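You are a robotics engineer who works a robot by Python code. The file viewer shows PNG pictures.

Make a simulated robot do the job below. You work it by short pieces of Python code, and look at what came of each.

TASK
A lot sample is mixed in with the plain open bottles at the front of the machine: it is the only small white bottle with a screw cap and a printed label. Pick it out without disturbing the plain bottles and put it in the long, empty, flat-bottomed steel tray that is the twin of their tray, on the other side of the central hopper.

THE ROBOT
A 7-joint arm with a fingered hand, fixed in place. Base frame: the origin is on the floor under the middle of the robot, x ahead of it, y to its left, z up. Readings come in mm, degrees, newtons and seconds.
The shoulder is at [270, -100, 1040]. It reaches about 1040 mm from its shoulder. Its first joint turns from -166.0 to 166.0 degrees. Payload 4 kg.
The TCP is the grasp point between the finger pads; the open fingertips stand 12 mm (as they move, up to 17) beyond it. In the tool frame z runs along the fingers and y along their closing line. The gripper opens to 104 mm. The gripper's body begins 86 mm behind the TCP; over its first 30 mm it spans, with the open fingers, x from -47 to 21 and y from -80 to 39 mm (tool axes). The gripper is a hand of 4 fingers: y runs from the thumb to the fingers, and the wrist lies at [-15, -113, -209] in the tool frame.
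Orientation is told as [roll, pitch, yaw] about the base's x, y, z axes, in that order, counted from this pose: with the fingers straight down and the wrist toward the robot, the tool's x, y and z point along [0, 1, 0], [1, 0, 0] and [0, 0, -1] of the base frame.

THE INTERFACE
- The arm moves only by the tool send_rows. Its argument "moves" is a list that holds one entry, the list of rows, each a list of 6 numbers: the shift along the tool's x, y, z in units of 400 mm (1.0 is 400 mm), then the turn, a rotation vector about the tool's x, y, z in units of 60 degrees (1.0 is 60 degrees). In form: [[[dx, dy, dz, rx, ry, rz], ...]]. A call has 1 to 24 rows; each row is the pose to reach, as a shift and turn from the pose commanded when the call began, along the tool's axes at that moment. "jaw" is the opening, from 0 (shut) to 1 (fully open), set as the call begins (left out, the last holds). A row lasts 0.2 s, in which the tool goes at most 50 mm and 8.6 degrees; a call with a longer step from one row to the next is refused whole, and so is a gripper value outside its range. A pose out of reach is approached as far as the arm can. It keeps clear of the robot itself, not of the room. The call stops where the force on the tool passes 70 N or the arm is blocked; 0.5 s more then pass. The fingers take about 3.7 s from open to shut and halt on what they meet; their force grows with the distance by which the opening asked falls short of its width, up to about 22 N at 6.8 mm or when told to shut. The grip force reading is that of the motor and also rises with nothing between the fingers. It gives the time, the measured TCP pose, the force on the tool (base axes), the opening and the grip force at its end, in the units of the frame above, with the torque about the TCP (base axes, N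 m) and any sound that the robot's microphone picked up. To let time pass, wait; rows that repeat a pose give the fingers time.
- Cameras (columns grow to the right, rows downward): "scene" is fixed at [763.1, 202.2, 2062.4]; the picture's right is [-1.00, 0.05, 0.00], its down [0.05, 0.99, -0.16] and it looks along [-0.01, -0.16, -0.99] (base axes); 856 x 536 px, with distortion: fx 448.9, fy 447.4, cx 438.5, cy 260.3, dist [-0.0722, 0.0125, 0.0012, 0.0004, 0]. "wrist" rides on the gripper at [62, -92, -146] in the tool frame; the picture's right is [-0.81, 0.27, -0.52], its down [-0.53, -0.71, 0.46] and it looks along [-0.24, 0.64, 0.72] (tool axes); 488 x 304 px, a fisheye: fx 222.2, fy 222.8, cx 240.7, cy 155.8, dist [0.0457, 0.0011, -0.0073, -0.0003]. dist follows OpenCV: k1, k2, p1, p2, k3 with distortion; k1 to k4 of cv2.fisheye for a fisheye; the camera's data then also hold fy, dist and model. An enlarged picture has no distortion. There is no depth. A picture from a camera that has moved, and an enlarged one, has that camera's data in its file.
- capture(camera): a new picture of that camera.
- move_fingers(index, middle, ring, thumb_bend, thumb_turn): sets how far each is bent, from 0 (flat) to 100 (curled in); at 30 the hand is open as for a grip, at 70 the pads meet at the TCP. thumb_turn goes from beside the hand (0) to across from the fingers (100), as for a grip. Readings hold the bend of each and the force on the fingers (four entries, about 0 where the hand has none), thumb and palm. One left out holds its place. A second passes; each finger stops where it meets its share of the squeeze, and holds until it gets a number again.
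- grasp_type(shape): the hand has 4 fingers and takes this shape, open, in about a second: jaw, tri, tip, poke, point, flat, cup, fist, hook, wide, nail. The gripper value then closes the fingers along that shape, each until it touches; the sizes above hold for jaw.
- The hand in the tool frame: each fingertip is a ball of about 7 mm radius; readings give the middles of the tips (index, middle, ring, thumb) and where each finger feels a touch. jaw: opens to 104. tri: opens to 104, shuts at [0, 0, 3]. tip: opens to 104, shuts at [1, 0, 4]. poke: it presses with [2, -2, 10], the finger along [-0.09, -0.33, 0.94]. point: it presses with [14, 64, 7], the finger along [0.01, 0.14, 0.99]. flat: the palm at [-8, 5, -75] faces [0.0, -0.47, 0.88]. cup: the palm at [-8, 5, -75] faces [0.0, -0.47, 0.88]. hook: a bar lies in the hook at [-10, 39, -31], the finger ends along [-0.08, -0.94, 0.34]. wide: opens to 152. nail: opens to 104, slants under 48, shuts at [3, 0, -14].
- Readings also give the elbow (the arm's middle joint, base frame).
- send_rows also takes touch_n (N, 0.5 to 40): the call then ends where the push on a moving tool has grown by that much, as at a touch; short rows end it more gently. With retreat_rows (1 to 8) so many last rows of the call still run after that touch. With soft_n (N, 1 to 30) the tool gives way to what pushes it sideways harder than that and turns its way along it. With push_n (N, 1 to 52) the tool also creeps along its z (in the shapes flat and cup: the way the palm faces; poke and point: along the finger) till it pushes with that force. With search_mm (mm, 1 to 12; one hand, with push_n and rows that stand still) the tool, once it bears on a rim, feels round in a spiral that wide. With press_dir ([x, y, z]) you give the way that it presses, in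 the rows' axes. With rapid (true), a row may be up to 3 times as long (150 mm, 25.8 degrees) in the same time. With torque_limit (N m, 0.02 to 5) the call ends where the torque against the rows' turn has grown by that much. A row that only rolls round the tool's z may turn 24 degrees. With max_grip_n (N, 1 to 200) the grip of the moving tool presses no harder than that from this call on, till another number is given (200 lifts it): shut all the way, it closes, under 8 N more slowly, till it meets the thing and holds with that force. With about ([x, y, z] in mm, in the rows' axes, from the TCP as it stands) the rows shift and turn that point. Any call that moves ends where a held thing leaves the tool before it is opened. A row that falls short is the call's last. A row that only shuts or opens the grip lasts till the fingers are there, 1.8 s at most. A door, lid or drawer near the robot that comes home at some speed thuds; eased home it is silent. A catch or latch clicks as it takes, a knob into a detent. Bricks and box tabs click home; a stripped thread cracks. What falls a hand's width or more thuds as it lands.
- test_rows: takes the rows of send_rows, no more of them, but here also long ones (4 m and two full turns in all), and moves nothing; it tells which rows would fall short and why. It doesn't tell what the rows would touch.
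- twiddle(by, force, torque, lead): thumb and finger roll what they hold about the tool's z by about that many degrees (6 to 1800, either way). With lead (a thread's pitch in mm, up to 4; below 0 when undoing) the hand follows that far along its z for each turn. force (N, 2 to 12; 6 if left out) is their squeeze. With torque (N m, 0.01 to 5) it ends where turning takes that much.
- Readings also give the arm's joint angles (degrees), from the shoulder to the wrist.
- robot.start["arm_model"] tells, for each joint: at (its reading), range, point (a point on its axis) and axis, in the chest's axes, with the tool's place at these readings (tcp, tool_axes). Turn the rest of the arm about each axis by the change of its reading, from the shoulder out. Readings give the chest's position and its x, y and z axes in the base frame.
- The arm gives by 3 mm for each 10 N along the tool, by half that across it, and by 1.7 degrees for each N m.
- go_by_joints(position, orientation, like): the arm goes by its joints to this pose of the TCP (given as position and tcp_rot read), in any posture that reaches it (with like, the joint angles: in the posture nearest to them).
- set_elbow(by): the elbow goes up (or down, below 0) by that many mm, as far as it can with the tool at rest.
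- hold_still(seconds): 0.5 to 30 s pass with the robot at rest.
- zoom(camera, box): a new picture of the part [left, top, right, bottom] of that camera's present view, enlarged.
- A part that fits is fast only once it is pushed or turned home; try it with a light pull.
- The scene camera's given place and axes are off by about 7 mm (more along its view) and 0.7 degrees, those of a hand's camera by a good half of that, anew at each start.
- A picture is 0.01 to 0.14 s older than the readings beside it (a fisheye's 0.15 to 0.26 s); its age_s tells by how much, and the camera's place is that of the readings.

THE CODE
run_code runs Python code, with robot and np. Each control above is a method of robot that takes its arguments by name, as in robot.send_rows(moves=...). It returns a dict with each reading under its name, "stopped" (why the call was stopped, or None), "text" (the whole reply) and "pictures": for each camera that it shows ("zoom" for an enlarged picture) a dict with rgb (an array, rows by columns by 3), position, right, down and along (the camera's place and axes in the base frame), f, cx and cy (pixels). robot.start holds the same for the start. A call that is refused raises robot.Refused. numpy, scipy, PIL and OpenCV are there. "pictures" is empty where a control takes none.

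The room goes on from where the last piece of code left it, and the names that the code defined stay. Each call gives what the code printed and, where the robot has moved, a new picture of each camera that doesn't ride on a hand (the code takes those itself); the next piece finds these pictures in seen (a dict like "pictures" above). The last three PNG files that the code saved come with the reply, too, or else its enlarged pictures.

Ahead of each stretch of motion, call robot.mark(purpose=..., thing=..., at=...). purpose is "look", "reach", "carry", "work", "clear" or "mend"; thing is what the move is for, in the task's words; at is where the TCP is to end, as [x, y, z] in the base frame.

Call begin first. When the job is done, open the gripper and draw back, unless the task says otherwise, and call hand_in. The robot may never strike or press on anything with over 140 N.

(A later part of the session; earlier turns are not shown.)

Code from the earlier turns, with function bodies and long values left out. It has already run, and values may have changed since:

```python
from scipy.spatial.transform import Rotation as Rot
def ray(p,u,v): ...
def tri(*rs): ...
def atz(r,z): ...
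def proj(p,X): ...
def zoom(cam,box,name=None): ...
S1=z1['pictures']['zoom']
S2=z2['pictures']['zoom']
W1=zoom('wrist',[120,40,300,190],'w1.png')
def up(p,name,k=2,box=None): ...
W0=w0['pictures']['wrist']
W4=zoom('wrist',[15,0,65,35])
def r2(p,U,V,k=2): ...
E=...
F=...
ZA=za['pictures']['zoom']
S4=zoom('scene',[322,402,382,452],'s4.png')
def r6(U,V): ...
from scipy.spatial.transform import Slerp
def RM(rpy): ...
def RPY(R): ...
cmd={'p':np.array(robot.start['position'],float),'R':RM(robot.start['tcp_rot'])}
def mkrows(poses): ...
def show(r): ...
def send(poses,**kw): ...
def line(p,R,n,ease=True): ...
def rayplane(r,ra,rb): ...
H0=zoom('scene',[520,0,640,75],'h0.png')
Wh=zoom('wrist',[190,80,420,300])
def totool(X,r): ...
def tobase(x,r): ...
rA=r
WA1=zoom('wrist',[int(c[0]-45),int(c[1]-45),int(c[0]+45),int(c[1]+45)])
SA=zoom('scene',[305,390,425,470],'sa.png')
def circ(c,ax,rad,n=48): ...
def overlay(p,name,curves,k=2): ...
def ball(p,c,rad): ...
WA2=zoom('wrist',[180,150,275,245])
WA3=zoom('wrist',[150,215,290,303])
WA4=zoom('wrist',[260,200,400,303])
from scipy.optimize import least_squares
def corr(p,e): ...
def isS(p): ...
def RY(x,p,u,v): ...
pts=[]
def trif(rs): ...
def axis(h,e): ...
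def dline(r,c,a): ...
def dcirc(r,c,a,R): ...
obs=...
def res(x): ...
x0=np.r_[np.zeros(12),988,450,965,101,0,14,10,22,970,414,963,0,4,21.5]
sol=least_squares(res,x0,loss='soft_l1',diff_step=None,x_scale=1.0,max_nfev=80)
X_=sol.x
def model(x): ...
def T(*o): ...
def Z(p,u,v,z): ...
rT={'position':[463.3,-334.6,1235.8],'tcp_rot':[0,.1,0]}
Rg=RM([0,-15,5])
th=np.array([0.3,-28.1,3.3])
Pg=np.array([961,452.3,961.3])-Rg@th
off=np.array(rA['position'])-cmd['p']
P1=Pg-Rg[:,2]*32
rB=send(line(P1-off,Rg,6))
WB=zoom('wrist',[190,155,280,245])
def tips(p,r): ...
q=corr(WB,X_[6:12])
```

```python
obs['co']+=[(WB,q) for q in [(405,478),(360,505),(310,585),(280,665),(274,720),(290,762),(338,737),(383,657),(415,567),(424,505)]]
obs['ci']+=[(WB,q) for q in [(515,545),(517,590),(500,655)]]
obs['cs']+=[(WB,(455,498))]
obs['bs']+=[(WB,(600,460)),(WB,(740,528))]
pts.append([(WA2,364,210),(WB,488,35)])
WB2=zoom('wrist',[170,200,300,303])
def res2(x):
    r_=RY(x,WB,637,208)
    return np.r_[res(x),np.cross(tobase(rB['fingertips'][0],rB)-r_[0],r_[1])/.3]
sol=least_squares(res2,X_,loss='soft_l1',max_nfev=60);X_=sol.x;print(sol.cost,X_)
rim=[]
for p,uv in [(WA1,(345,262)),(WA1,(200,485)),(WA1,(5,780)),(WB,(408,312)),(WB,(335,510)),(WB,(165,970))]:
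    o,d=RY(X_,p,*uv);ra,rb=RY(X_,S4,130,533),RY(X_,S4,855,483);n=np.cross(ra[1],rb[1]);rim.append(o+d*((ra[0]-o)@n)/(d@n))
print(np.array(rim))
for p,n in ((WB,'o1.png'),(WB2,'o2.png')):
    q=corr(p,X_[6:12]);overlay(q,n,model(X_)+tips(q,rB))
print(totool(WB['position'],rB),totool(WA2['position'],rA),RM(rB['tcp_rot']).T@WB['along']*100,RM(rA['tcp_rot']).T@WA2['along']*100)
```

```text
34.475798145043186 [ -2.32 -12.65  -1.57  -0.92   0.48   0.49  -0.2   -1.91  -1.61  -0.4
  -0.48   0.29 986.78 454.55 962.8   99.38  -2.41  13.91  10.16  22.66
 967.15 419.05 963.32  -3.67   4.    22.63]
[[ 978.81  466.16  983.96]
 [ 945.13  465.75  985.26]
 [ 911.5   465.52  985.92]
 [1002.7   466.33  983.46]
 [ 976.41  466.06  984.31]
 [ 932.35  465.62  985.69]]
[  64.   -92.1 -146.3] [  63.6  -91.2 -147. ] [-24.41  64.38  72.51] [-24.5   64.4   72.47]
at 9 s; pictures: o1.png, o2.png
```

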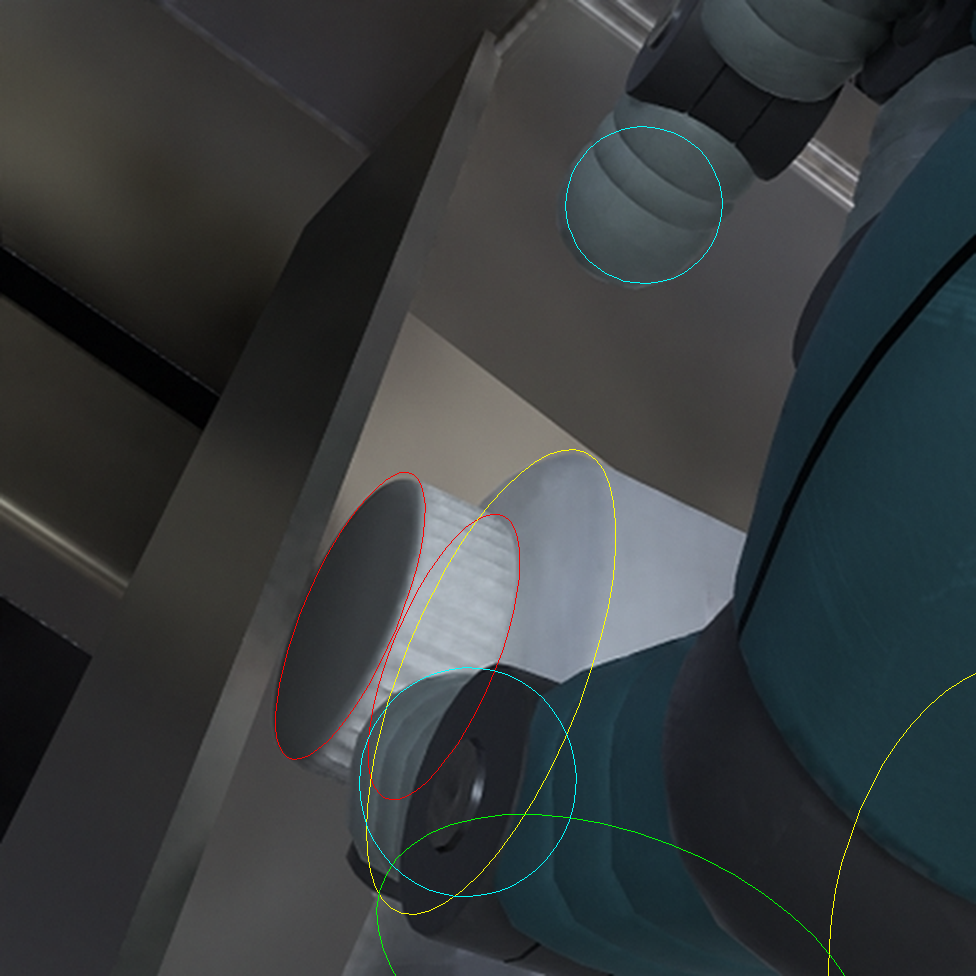

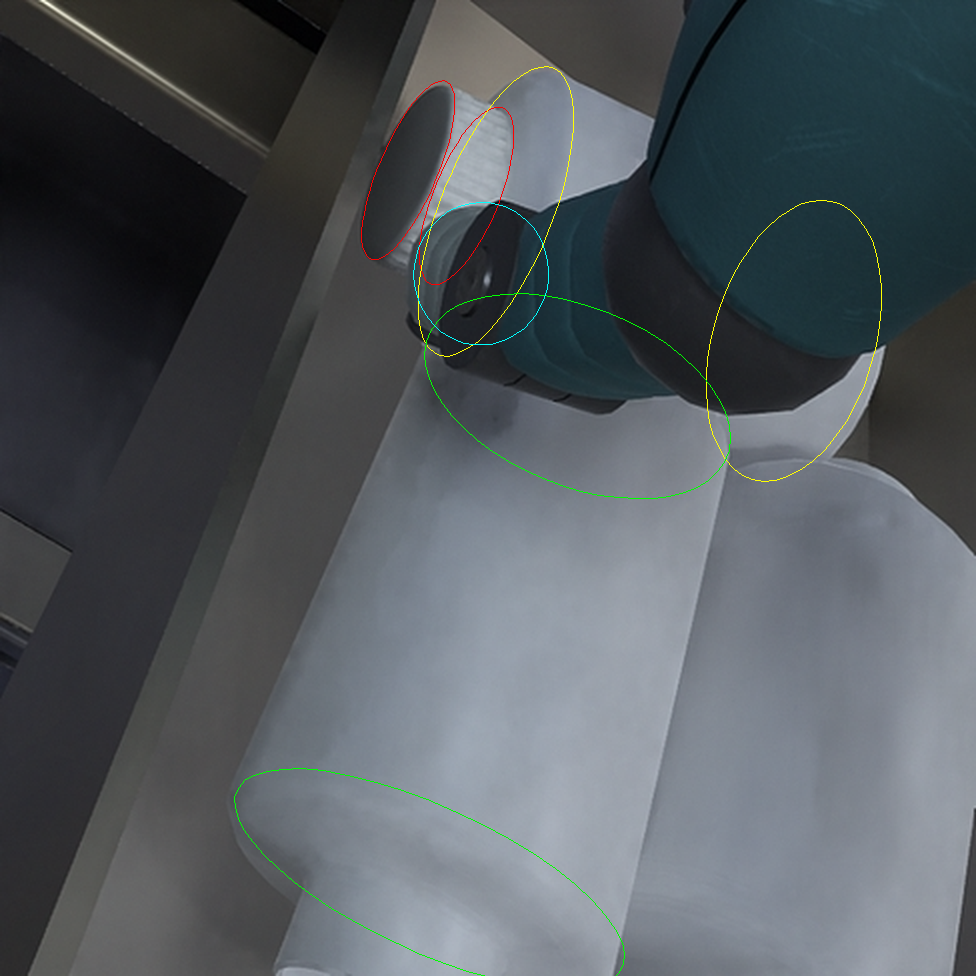

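```python
cB=robot.capture(camera='wrist');print(cB['text']);print(WB['position'],WB2['position'],cB['pictures']['wrist']['position'],WA1['position'],WA2['position'])
c0=np.array([62.3,-92.3,-146.2])
def CM(p): return np.stack([p['right'],p['down'],p['along']],1).astype(float)
Ct=RM(robot.start['tcp_rot']).T@CM(W0)
def campose(p):
    R=Rot.from_matrix(CM(p)@Ct.T).as_matrix();return {'position':np.array(p['position'])-R@c0,'tcp_rot':RPY(R)}
rA0=dict(rA);rB0=dict(rB)
rA={**rA0,**campose(WA2)};rB={**rB0,**campose(WB)}
print(campose(WA2),campose(WB))
sol=least_squares(res2,X_,loss='soft_l1',max_nfev=60);X_=sol.x;print(sol.cost,X_)
J=sol.jac;print(np.sqrt(np.diag(np.linalg.inv(J.T@J))))
rim=[]
for p,uv in [(WA1,(345,262)),(WA1,(200,485)),(WA1,(5,780)),(WB,(408,312)),(WB,(335,510)),(WB,(165,970))]:
    o,d=RY(X_,p,*uv);ra,rb=RY(X_,S4,130,533),RY(X_,S4,855,483);n=np.cross(ra[1],rb[1]);rim.append(o+d*((ra[0]-o)@n)/(d@n))
print(np.array(rim))
print([tobase(t,rB) for t in rB['fingertips']])
```

```text
taken
[ 847.1  506.9 1121.7] [ 847.1  506.9 1121.7] [ 847.1  506.9 1121.7] [ 822.   482.2 1175.6] [ 822.   482.2 1175.6]
{'position': array([ 957.62,  442.35, 1058.15]), 'tcp_rot': array([ -0.11, -14.9 ,   9.9 ])} {'position': array([ 978.7 ,  455.3 , 1004.25]), 'tcp_rot': array([ -0.15, -14.88,   4.91])}
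31.567142846360028 [ -2.71 -11.02  -1.79  -0.9    0.45   0.46  -0.66  -3.02  -1.1   -0.36
  -0.49   0.28 987.43 455.71 963.41  99.4   -2.4   13.89  10.14  22.64
 967.89 420.23 963.88  -3.64   4.13  22.61]
[4.92 8.05 1.86 0.37 0.27 0.1  0.83 0.67 1.79 0.17 0.22 0.1  1.62 0.58
 1.4  0.28 0.56 0.16 0.21 0.16 1.67 0.66 1.56 0.3  1.08 0.15]
[[ 979.44  467.3   984.55]
 [ 945.82  466.87  985.85]
 [ 912.25  466.62  986.5 ]
 [1003.24  467.48  984.1 ]
 [ 977.02  467.19  984.94]
 [ 933.09  466.73  986.3 ]]
[array([1005.9,  458.1, 1007. ]), array([ 963.6,  444.7, 1048.6]), array([ 959.9,  428.6, 1055.1]), array([952.5, 453.3, 993.8])]
at 9 s; pictures: none, as the robot has not moved
```

```python
P2=cmd['p']+[11.0,-0.8,-35.3]
robot.mark(purpose='reach',thing='lot sample bottle',at=[990,453,969])
rC=send(line(P2,Rg,6),touch_n=3)
WC=zoom('wrist',[195,160,300,265])
rC={**rC,**campose(WC)}
q=corr(WC,X_[6:12]);overlay(q,'o1.png',model(X_)+tips(q,rC))
print([tobase(t,rC) for t in rC['fingertips']])
SC=zoom('scene',[305,390,425,470],'sa.png')
```

```text
clock: 10.5
position: [990.1, 454.3, 968.4]
tcp_rot: [-0.2, -14.9, 5.0]
wrist_force: [1.2, -0.7, 0.0]
ft_torque: [0.02, -0.03, 0.04]
grip_width: 39.1
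gripper_force: 0.1
shape: tip
bend: [54.0, 93.0, 95.0, 55.0, 100.0]
finger forces: [0.1, 0.1, 0.1, 0.0, 0.0, 0.0]
fingertips: [[0.5, 27.1, 4.4], [-9.4, -4.0, -46.9], [-25.1, -7.2, -54.5], [0.3, -28.1, 3.3]]
joint angles: [-29.3, 66.7, 43.0, 44.0, -90.1, 54.9, 74.2]
elbow: [605.3, 120.0, 1179.3]
joints allow a turn about the tool's z of: [20.0, -70.0]
chest position: [272.6, 1.6, 1039.5]
chest axes: [[1.0, 0.0, -0.002], [0.0, 1.0, -0.0005], [0.002, 0.0005, 1.0]]
[array([1017.2,  459.2,  970.2]), array([ 974.8,  445.8, 1011.7]), array([ 971.2,  429.7, 1018.3]), array([963.8, 454.3, 957. ])]
at 11 s; pictures: scene, o1.png, sa.png
```

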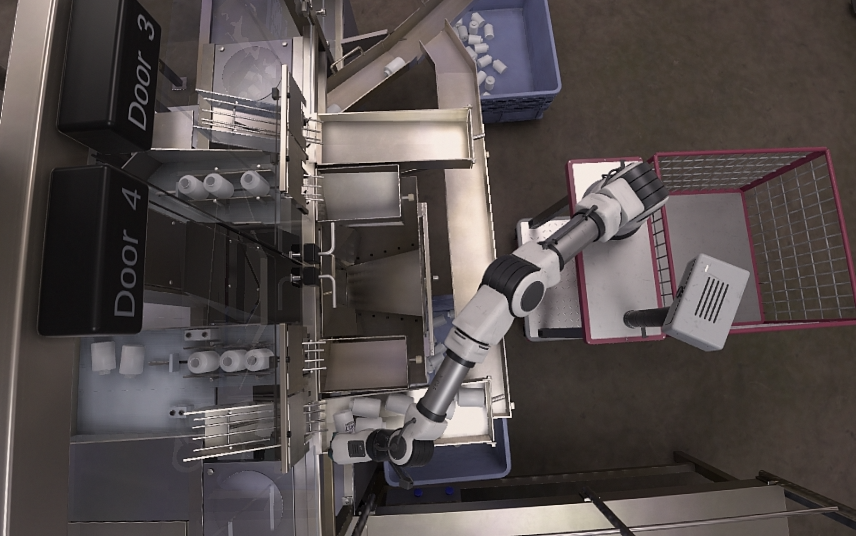

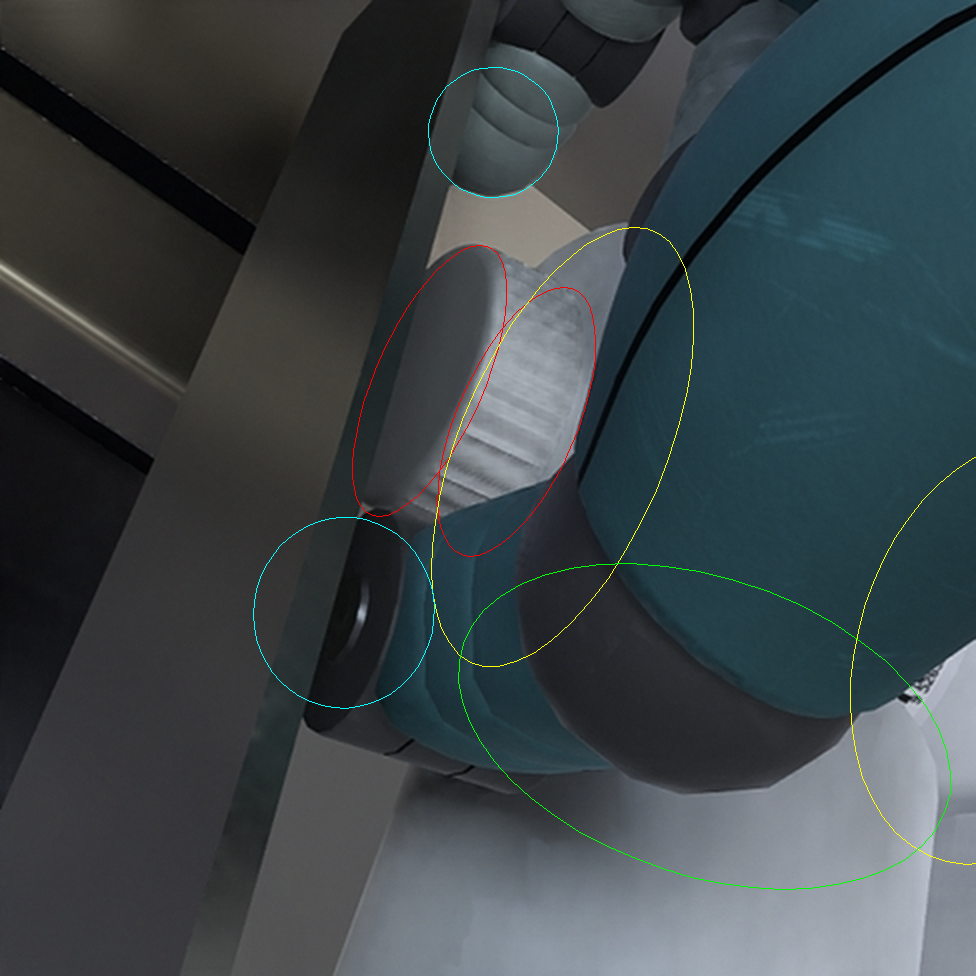

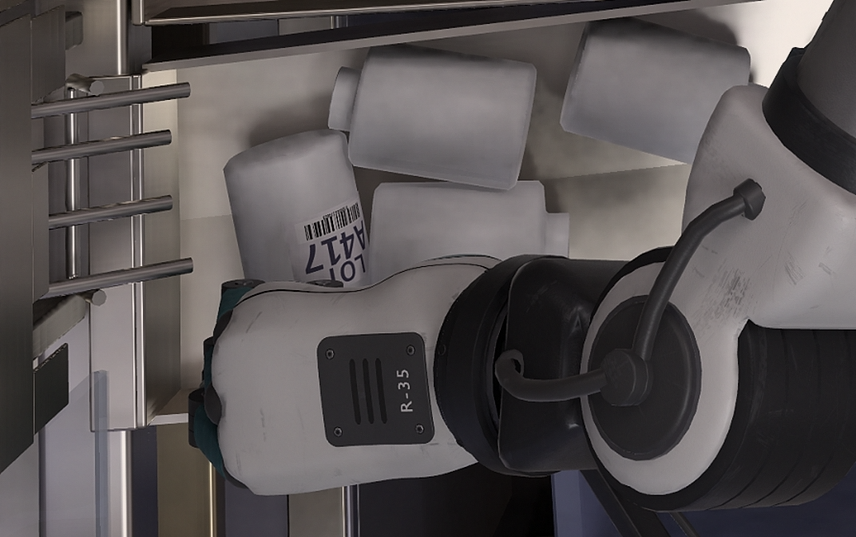

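```python
robot.mark(purpose='reach',thing='lot sample bottle',at=[991,451,969])
rD=send(line(cmd['p']+[1.0,-3.4,0.8],Rg,2))
WD=zoom('wrist',[195,160,300,265])
rD={**rD,**campose(WD)}
q=corr(WD,X_[6:12]);overlay(q,'o1.png',model(X_)+tips(q,rD))
print([tobase(t,rD) for t in rD['fingertips']])
SD=zoom('scene',[305,390,425,470],'sa.png')
```

```text
clock: 11.2
position: [991.9, 448.6, 969.8]
tcp_rot: [-0.2, -14.9, 5.0]
wrist_force: [-0.1, -0.1, -0.1]
ft_torque: [0.04, -0.02, 0.02]
grip_width: 39.1
gripper_force: 0.0
shape: tip
bend: [54.0, 93.0, 95.0, 55.0, 100.0]
finger forces: [0.0, 0.0, 0.0, 0.0, 0.0, 0.0]
fingertips: [[0.5, 27.1, 4.4], [-9.4, -4.0, -46.9], [-25.1, -7.2, -54.5], [0.3, -28.1, 3.3]]
joint angles: [-28.7, 66.1, 42.9, 44.9, -90.1, 54.6, 74.5]
elbow: [606.2, 115.8, 1183.4]
joints allow a turn about the tool's z of: [20.0, -70.0]
chest position: [272.7, 1.5, 1039.5]
chest axes: [[1.0, 0.0, -0.002], [0.0, 1.0, -0.0004], [0.002, 0.0004, 1.0]]
[array([1019.4,  453.6,  972.8]), array([ 977.1,  440.2, 1014.3]), array([ 973.4,  424.1, 1020.9]), array([966. , 448.8, 959.6])]
at 11 s; pictures: scene, o1.png, sa.png
```

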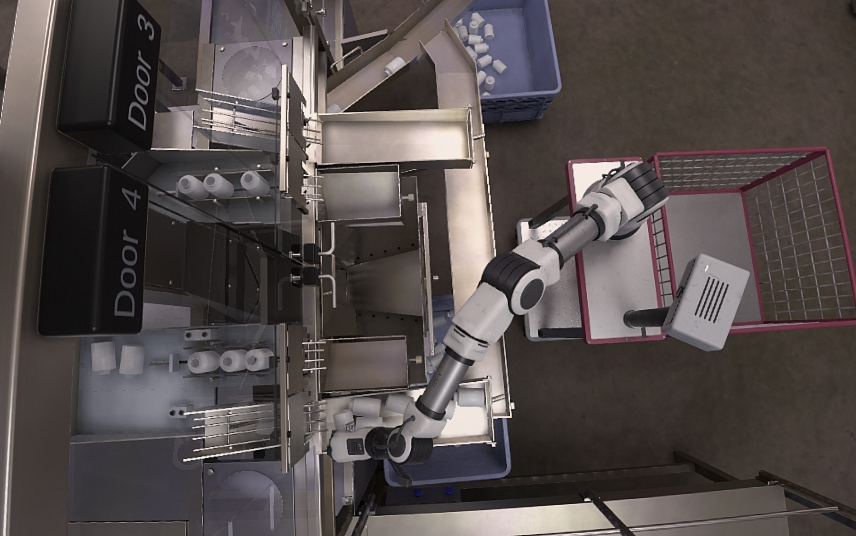

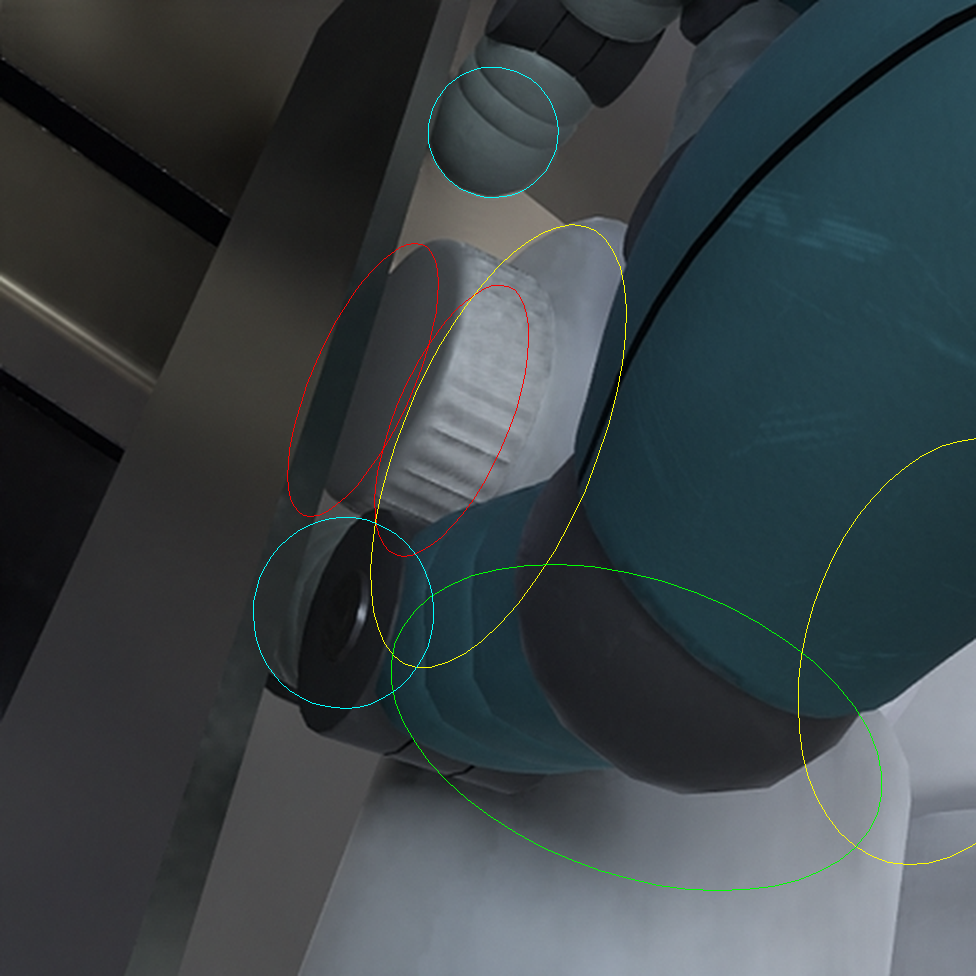

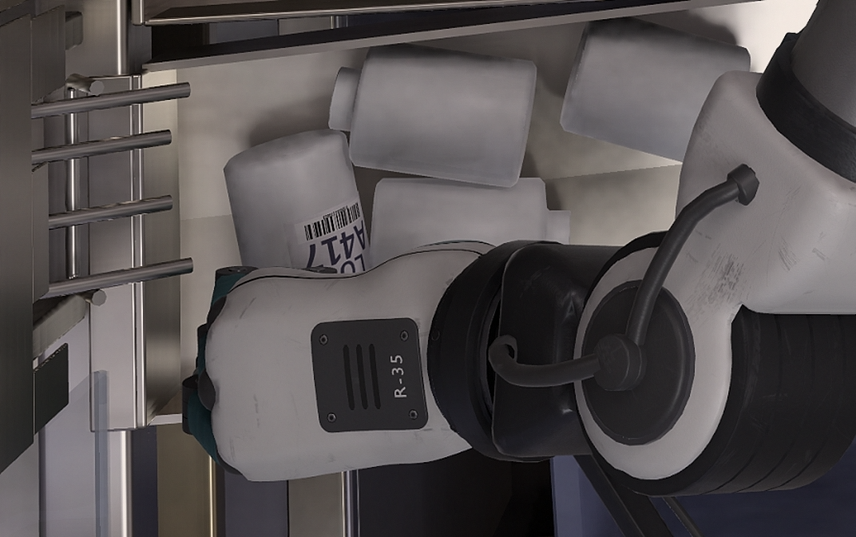

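```python
WD=zoom('wrist',[195,160,300,265])
rD={**rD,**campose(WD)};print(campose(WD),cmd['p'])
q=corr(WD,X_[6:12]);overlay(q,'o1.png',model(X_)+tips(q,rD))
print([tobase(t,rD) for t in rD['fingertips']])
SD=zoom('scene',[305,390,425,470],'sa.png')
```

```text
{'position': array([992.13, 450.88, 970.01]), 'tcp_rot': array([ -0.17, -14.93,   4.93])} [991.86 449.17 966.07]
[array([1019.3,  453.7,  972.7]), array([ 977. ,  440.3, 1014.3]), array([ 973.3,  424.2, 1020.9]), array([965.9, 448.9, 959.6])]
at 11 s; pictures: o1.png, sa.png
```

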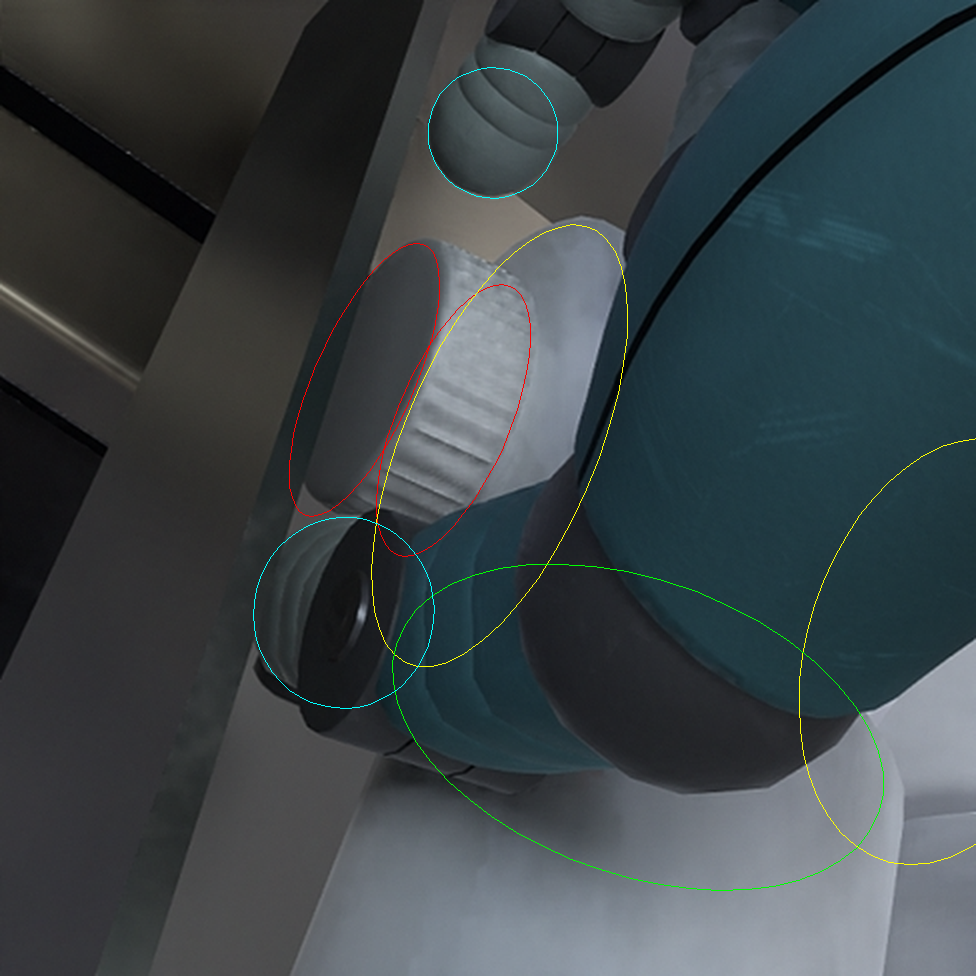

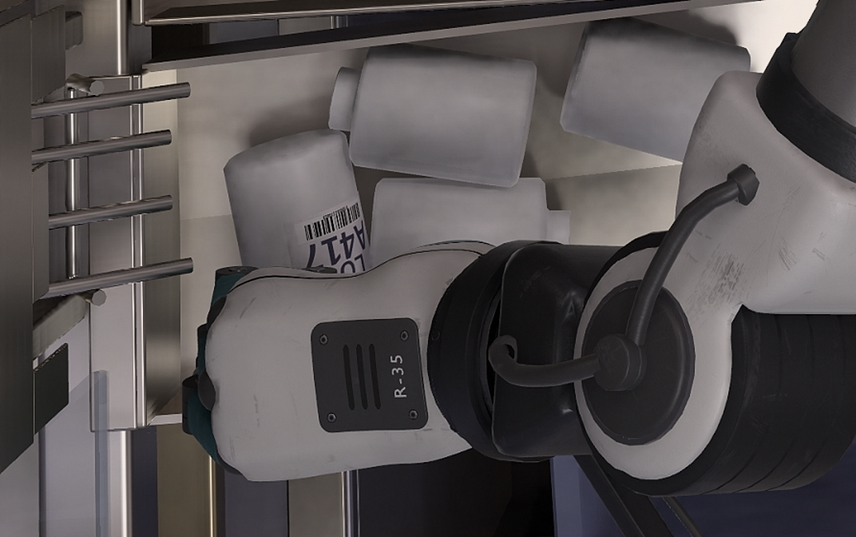

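```python
robot.mark(purpose='reach',thing='lot sample bottle',at=[992,449,970])
rE=send([(cmd['p'],cmd['R'])],jaw=0.0,max_grip_n=16)
```

```text
clock: 12.8
position: [991.5, 449.1, 969.4]
tcp_rot: [-0.2, -14.9, 5.0]
wrist_force: [-0.1, 0.2, 1.3]
mean force: [-0.06, -0.15, -0.09]
ft_torque: [-0.01, 0.02, 0.01]
grip_width: 22.9
gripper_force: 16.0
shape: tip
bend: [62.0, 97.0, 98.0, 61.0, 100.0]
finger forces: [13.9, 0.1, 0.0, 0.0, 13.7, 0.1]
fingertips: [[-0.3, 16.4, 2.5], [-8.3, -3.2, -53.4], [-24.0, -6.8, -60.1], [-0.3, -19.0, 3.0]]
touch: [[0.2, 12.8, 2.1], -, -, [1.1, -13.7, 3.3]]
joint angles: [-28.7, 66.2, 42.9, 44.9, -90.1, 54.6, 74.5]
elbow: [606.2, 115.8, 1183.4]
joints allow a turn about the tool's z of: [20.0, -70.0]
chest position: [272.6, 1.6, 1039.5]
chest axes: [[1.0, 0.0, -0.002], [0.0, 1.0, -0.0005], [0.002, 0.0005, 1.0]]
at 13 s; pictures: scene
```

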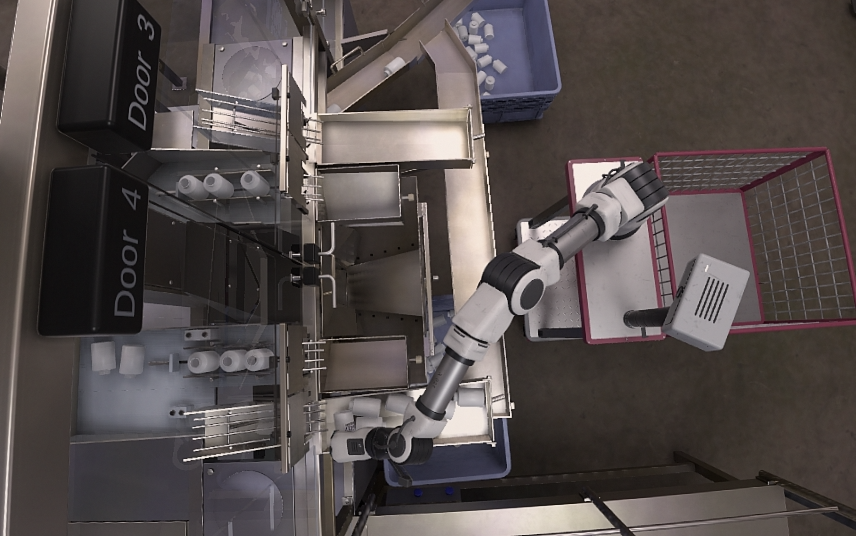

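```python
WE=zoom('wrist',[195,160,300,265])
rE={**rE,**campose(WE)}
q=corr(WE,X_[6:12]);overlay(q,'o1.png',model(X_)[:2]+tips(q,rE))
print([tobase(t,rE) for t in rE['fingertips']])
SE=zoom('scene',[305,390,425,470],'sa.png')
```

```text
[array([1008.4,  452.3,  971.5]), array([ 975.8,  441.6, 1020.5]), array([ 972. ,  425.6, 1026.1]), array([974.4, 449.3, 961.9])]
at 13 s; pictures: o1.png, sa.png
```

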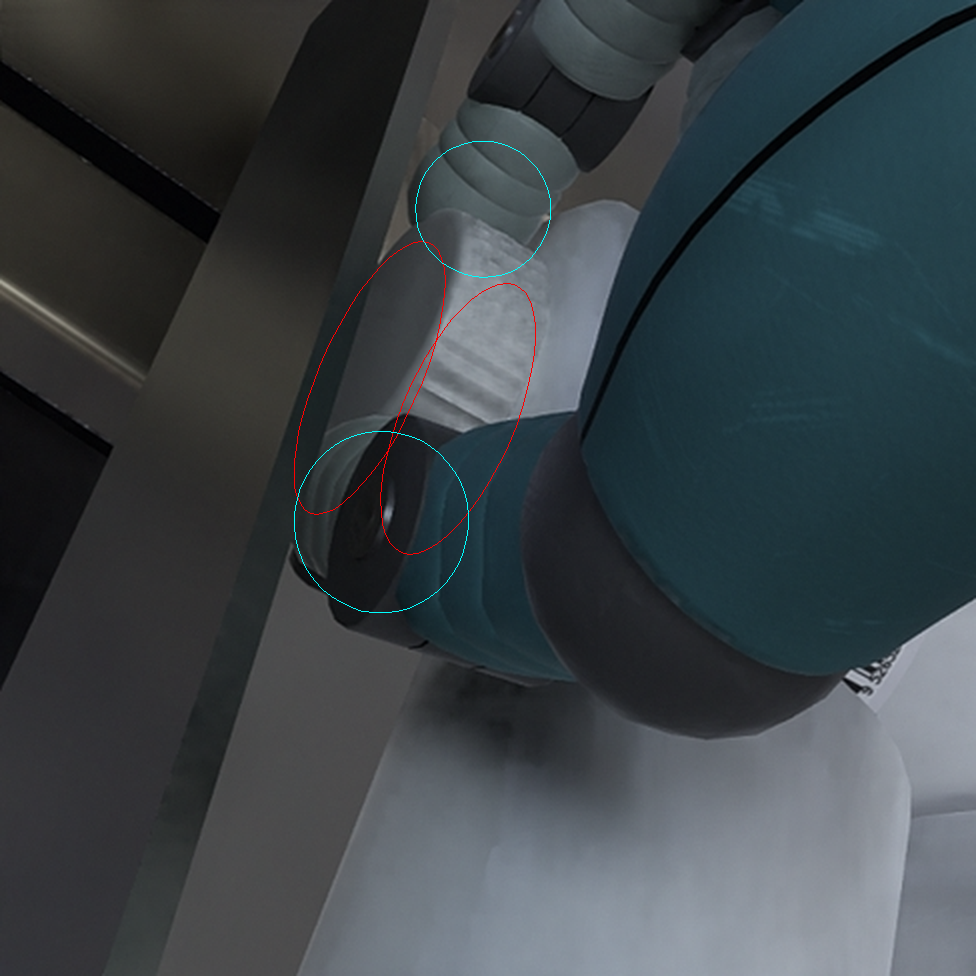

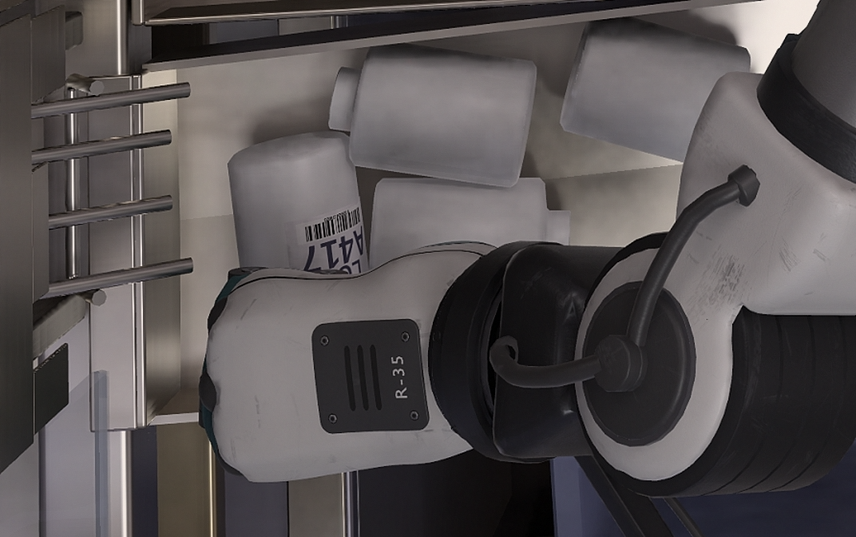

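```python
robot.mark(purpose='carry',thing='lot sample bottle',at=[991,450,1007])
p=cmd['p'].copy()
rF=send([(p+d,Rg) for d in ([1,.5,3],[1.5,1,8],[1.5,1,15],[1.5,1,23],[1,1,31],[-1,1,38])])
```

```text
clock: 14.5
position: [990.8, 451.9, 1007.5]
tcp_rot: [-0.2, -14.9, 5.0]
wrist_force: [0.2, 0.0, -0.2]
ft_torque: [-0.06, -0.02, -0.01]
grip_width: 22.9
gripper_force: 16.1
shape: tip
bend: [62.0, 100.0, 100.0, 61.0, 100.0]
finger forces: [13.9, 0.1, 0.1, 0.0, 13.6, 0.0]
fingertips: [[-0.3, 16.4, 2.5], [-8.0, -2.9, -58.7], [-25.4, -3.8, -66.2], [-0.3, -19.0, 3.0]]
touch: [[0.0, 12.9, 3.2], -, -, [1.2, -13.3, 3.1]]
joint angles: [-29.7, 64.8, 43.7, 41.3, -87.2, 56.7, 69.7]
elbow: [599.2, 119.7, 1196.6]
joints allow a turn about the tool's z of: [20.0, -70.0]
chest position: [272.6, 1.6, 1039.5]
chest axes: [[1.0, 0.0, -0.002], [0.0, 1.0, -0.0005], [0.002, 0.0005, 1.0]]
at 14 s; pictures: scene
```

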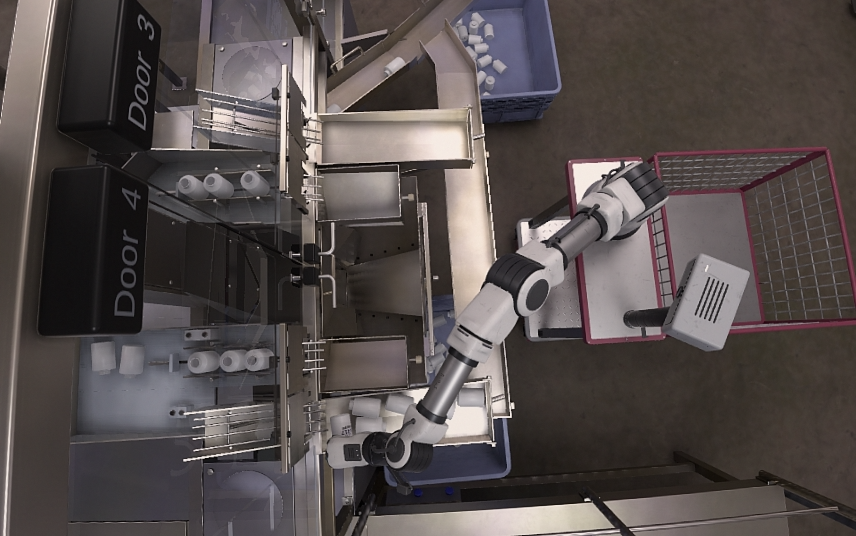

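```python
WF=zoom('wrist',[180,150,333,303])
rF={**rF,**campose(WF)}
q=corr(WF,X_[6:12]);overlay(q,'o1.png',model(X_)[4:]+tips(q,rF))
SF=zoom('scene',[305,390,425,470],'sa.png')
```

```text
at 14 s; pictures: o1.png, sa.png
```

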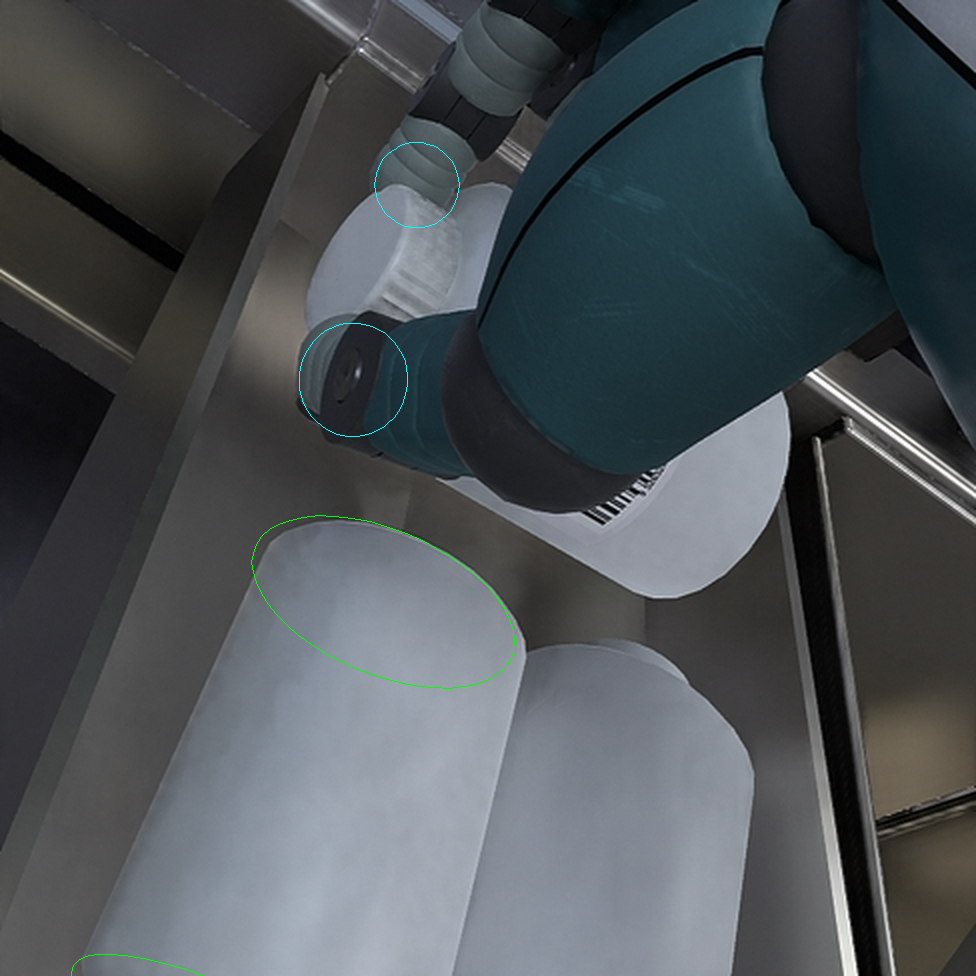

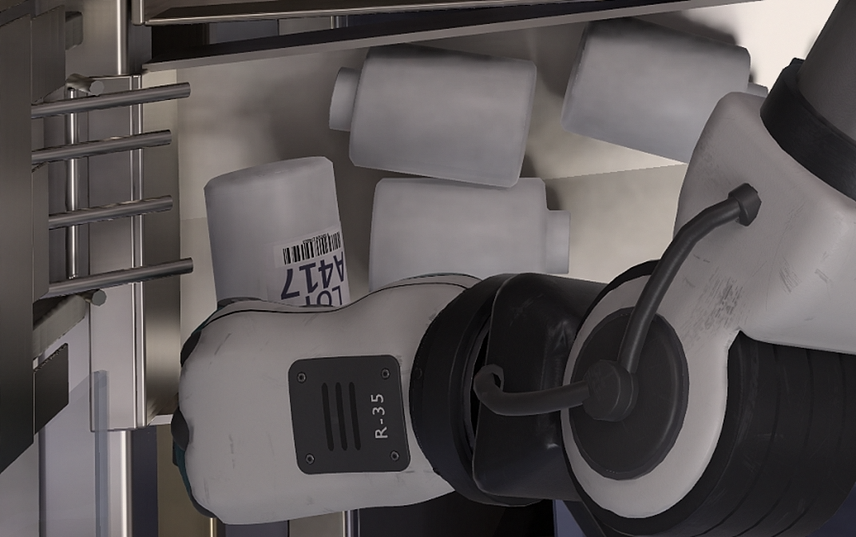

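```python
ob={'bs':[(WF,q) for q in [(440,480),(535,535),(630,588)]]+[(SF,q) for q in [(205,190),(217,298),(333,165),(349,297)]],
 'bb':[(WF,q) for q in [(665,598),(730,575),(775,510),(790,440),(783,395)]],
 'co':[(WF,q) for q in [(395,184),(350,212),(315,262),(306,305),(390,262),(406,220)]]}
def rs(y):
    c=y[:3];a=axis(y[3],y[4]);o=[]
    for p,q in ob['bs']: o.append(dline(RY(X_,p,*q),c,a)-22.6)
    for p,q in ob['bb']: o.append(dcirc(RY(X_,p,*q),c-a*y[5],a,22.6))
    for p,q in ob['co']: o.append(dcirc(RY(X_,p,*q),c,a,13.6))
    return o
s2=least_squares(rs,[991,457,1005,96,5,73]);print(s2.x,s2.cost)
ct=totool(s2.x[:3],rF);at=RM(rF['tcp_rot']).T@axis(*s2.x[3:5]);print(ct,at*100)
for k,(a,b) in E.items(): print('E',k,T((S2,*a),(W1,*b)))
def RP(r,ra,rb): n=np.cross(ra[1],rb[1]);return r[0]+r[1]*((ra[0]-r[0])@n)/(r[1]@n)
print('far floor edge',[RP(RY(X_,W1,*q),RY(X_,S2,97,190),RY(X_,S2,98,370)) for q in [(582,308),(650,362),(722,416)]])
print('seam',[RP(RY(X_,W1,*q),RY(X_,S2,110,293),RY(X_,S2,700,293)) for q in [(620,412),(525,558),(432,700)]])
print('-y floor edge',Z(S2,97,190,944),Z(S2,713,192,916))
```

```text
[ 990.38  459.35 1003.55   96.07    2.68   73.06] 0.5423361417575042
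[ 5.5 -0.7  4.2] [99.86 -0.31 -5.34]
E bolt- (array([ 643.4, -368.6,  982.8]), [0.3, 0.3])
E bolt+ (array([ 644.4, -213.4,  984.2]), [0.1, 0.1])
E handle (array([ 602.7, -311.2,  921. ]), [0.4, 0.4])
E far- (array([1039.1, -371. ,  976.8]), [1.5, 1.5])
E far+ (array([1041.2, -232.8,  982.6]), [0.3, 0.3])
E nearbot+ (array([ 644.2, -222. ,  910.3]), [0.4, 0.4])
E knob (array([ 808.2, -148.8,  919. ]), [0.2, 0.2])
E bin (array([ 835.2, -217.8,  980.3]), [1.0, 1.0])
E rod1 (array([1012.8, -323.7, 1029.9]), [0.2, 0.2])
E rod2 (array([1023.9, -305. , 1013.8]), [0.5, 0.5])
E rod3 (array([1023.6, -283.3, 1013.7]), [0.0, 0.0])
E rod4 (array([1013.4, -265.2, 1031. ]), [0.3, 0.3])
E seam far (array([1042.8, -307.4,  912.4]), [5.7, 5.7])
far floor edge [array([1038.65, -238.09,  944.14]), array([1038.02, -298.98,  942.35]), array([1036.68, -364.72,  943.  ])]
seam [array([ 975.4 , -298.93,  936.89]), array([ 817.91, -294.91,  924.64]), array([ 698.54, -291.58,  916.03])]
-y floor edge [1036.4 -367.6  944. ] [ 647.  -357.2  916. ]
at 14 s; pictures: none, as the robot has not moved
```

```python
from scipy.interpolate import PchipInterpolator
Rp=RM([1.3,0,-91.5])
wp=np.array([cmd['p'],[979,450,1019],[948,444,1053],[905,395,1092],[865,200,1115],[858,-100,1110],[860,-255,1075],[860,-292,1030],[860,-296,990]],float)
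s=np.r_[0,np.cumsum(np.linalg.norm(np.diff(wp,axis=0),axis=1))];sp=PchipInterpolator(s,wp)
D=sp(np.linspace(0,s[-1],2000));L=np.r_[0,np.cumsum(np.linalg.norm(np.diff(D,axis=0),axis=1))]
st=np.array([10,20,30,40]+[46]*16+[38,28,18,8],float);u=np.cumsum(st)/st.sum()
P=np.stack([np.interp(u*L[-1],L,D[:,i]) for i in range(3)],1)
sl=Slerp([0,1],Rot.from_matrix([cmd['R'],Rp]))
t=np.clip((u-.08)/.86,0,1);t=.5*t+.5*(3*t*t-2*t**3)
poses=[(P[i],sl(t[i]).as_matrix()) for i in range(24)]
print(L[-1],st.max()*L[-1]/st.sum())
tr=robot.test_rows(moves=[mkrows(poses)])['text'];print(tr)
if tr.startswith('every row is in reach'):
    robot.mark(purpose='carry',thing='lot sample bottle',at=[860,-296,955])
    rG=send(poses)
```

```text
905.3011517675137 44.87484157468279
every row is in reach
fingertips at the last pose, as now bent (base frame): [[859.0, -312.0, 990.0], [849.0, -292.0, 1052.0], [833.0, -290.0, 1058.0], [860.0, -277.0, 990.0]]
clock: 20.3
position: [859.7, -295.1, 991.4]
tcp_rot: [1.3, 0.2, -91.5]
wrist_force: [-0.2, 0.0, -0.5]
ft_torque: [0.0, 0.02, 0.02]
grip_width: 22.9
gripper_force: 16.3
shape: tip
bend: [62.0, 100.0, 100.0, 62.0, 100.0]
finger forces: [14.3, 0.0, 0.0, 0.0, 13.9, 0.1]
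fingertips: [[-0.3, 16.4, 2.5], [-8.0, -2.9, -58.7], [-25.4, -3.8, -66.2], [-1.3, -18.4, 3.8]]
touch: [[-0.9, 13.2, 2.3], -, -, [-0.5, -12.4, 2.8]]
joint angles: [27.0, 32.3, 26.7, 95.3, -57.6, 66.6, 117.6]
elbow: [509.4, -202.9, 1379.6]
joints allow a turn about the tool's z of: [110.0, -270.0]
chest position: [272.3, -0.6, 1039.4]
chest axes: [[1.0, 0.0, -0.0019], [0.0, 1.0, 0.0011], [0.0019, -0.0011, 1.0]]
at 20 s; pictures: scene
```

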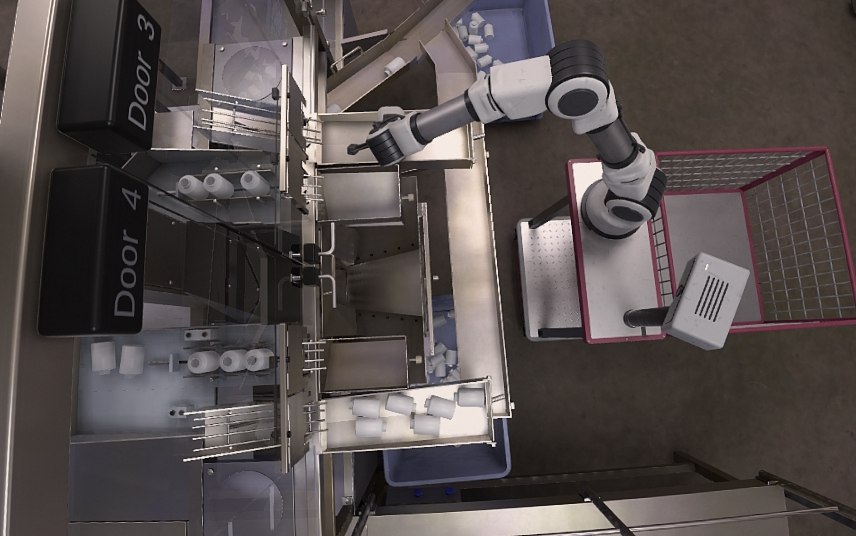

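```python
WG=zoom('wrist',[180,150,333,303])
rG={**rG,**campose(WG)};print(campose(WG))
cG=tobase(ct,rG);aG=RM(rG['tcp_rot'])@at;print(cG,aG*100)
q=corr(WG,X_[6:12]);overlay(q,'o1.png',[(circ(cG,aG,13.6),'red'),(circ(cG-73*aG,aG,22.6),'yellow'),(np.array([[975.4,-298.9,936.9],[817.9,-294.9,924.6]]),'magenta')])
up(robot.capture(camera='wrist')['pictures']['wrist'],'wa.png',2)
```

```text
{'position': array([ 860.49, -294.18,  991.83]), 'tcp_rot': array([  1.39,  -0.01, -91.37])}
[ 866.1 -293.6  987.8] [99.68 -2.08  7.77]
at 20 s; pictures: o1.png, wa.png
```

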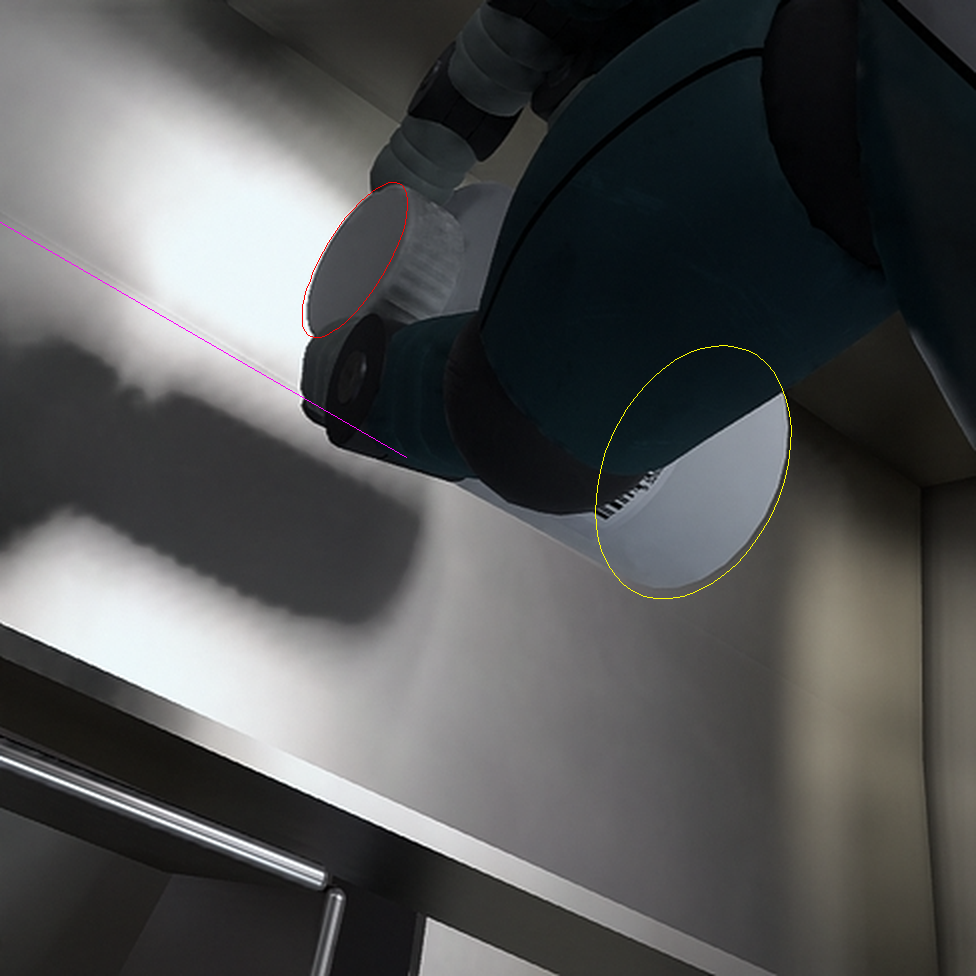

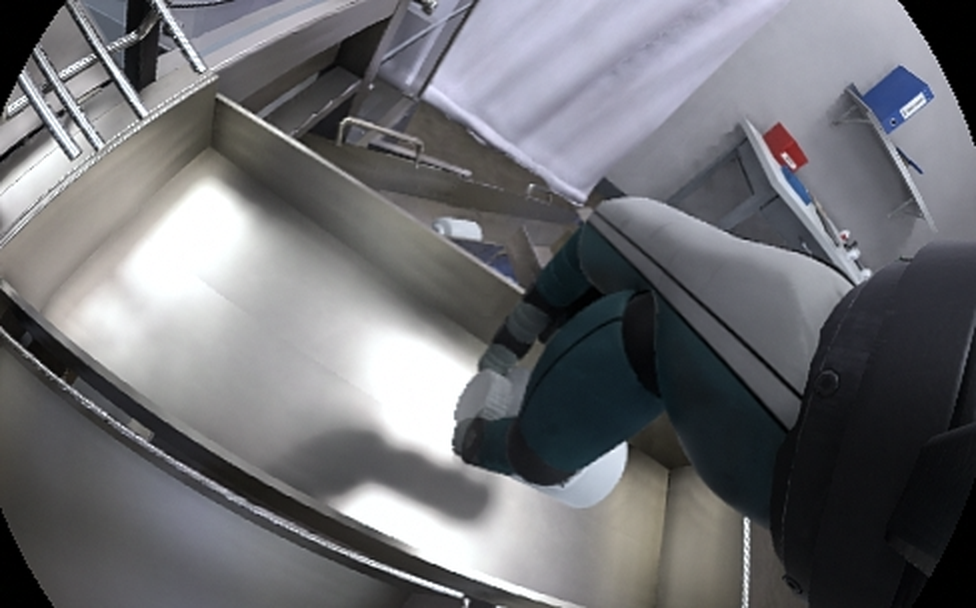

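```python
robot.mark(purpose='carry',thing='lot sample bottle',at=[860,-296,954])
p=cmd['p'].copy()
rH=send([(p+[0,-min(d,20)/20,-d],Rp) for d in (5,10,15,20,25,29,32,34,35.5,37,38.5,40)],touch_n=2)
```

```text
clock: 23.3
position: [859.1, -295.2, 954.5]
tcp_rot: [1.3, 0.2, -91.5]
wrist_force: [0.1, 0.9, 0.1]
ft_torque: [0.0, -0.01, 0.01]
grip_width: 22.9
gripper_force: 16.2
shape: tip
bend: [62.0, 100.0, 100.0, 62.0, 100.0]
finger forces: [14.0, 0.0, 0.0, 0.0, 13.8, 0.0]
fingertips: [[-0.3, 16.4, 2.5], [-8.0, -2.9, -58.7], [-25.4, -3.8, -66.2], [-1.3, -18.4, 3.8]]
touch: [[0.8, 12.6, 2.7], -, -, [0.3, -13.1, 3.2]]
joint angles: [26.8, 34.9, 26.2, 97.2, -60.3, 64.2, 121.6]
elbow: [521.4, -208.9, 1367.7]
joints allow a turn about the tool's z of: [120.0, -270.0]
chest position: [272.3, -0.6, 1039.4]
chest axes: [[1.0, 0.0, -0.0018], [0.0, 1.0, 0.0012], [0.0018, -0.0012, 1.0]]
stopped in row 12: the force on the tool changed by as much as was asked; the commanded pose now lies on the row's line, as far along as the tool got
at 23 s; pictures: scene
```

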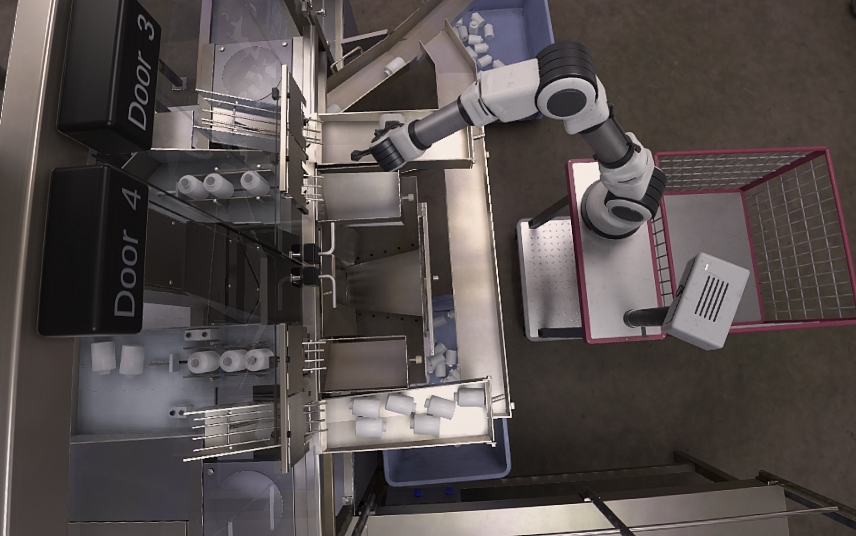

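```python
WH=zoom('wrist',[180,150,333,303])
rH={**rH,**campose(WH)};print(campose(WH))
cG=tobase(ct,rH);aG=RM(rH['tcp_rot'])@at;print(cG,aG*100)
q=corr(WH,X_[6:12]);overlay(q,'o1.png',[(circ(cG,aG,13.6),'red'),(circ(cG-73*aG,aG,22.6),'yellow'),(np.array([[975.4,-298.9,936.9],[817.9,-294.9,924.6]]),'magenta')])
```

```text
{'position': array([ 859.71, -294.95,  956.11]), 'tcp_rot': array([  1.27,  -0.04, -91.47])}
[ 865.3 -294.4  952. ] [99.69 -2.25  7.56]
at 23 s; pictures: o1.png
```

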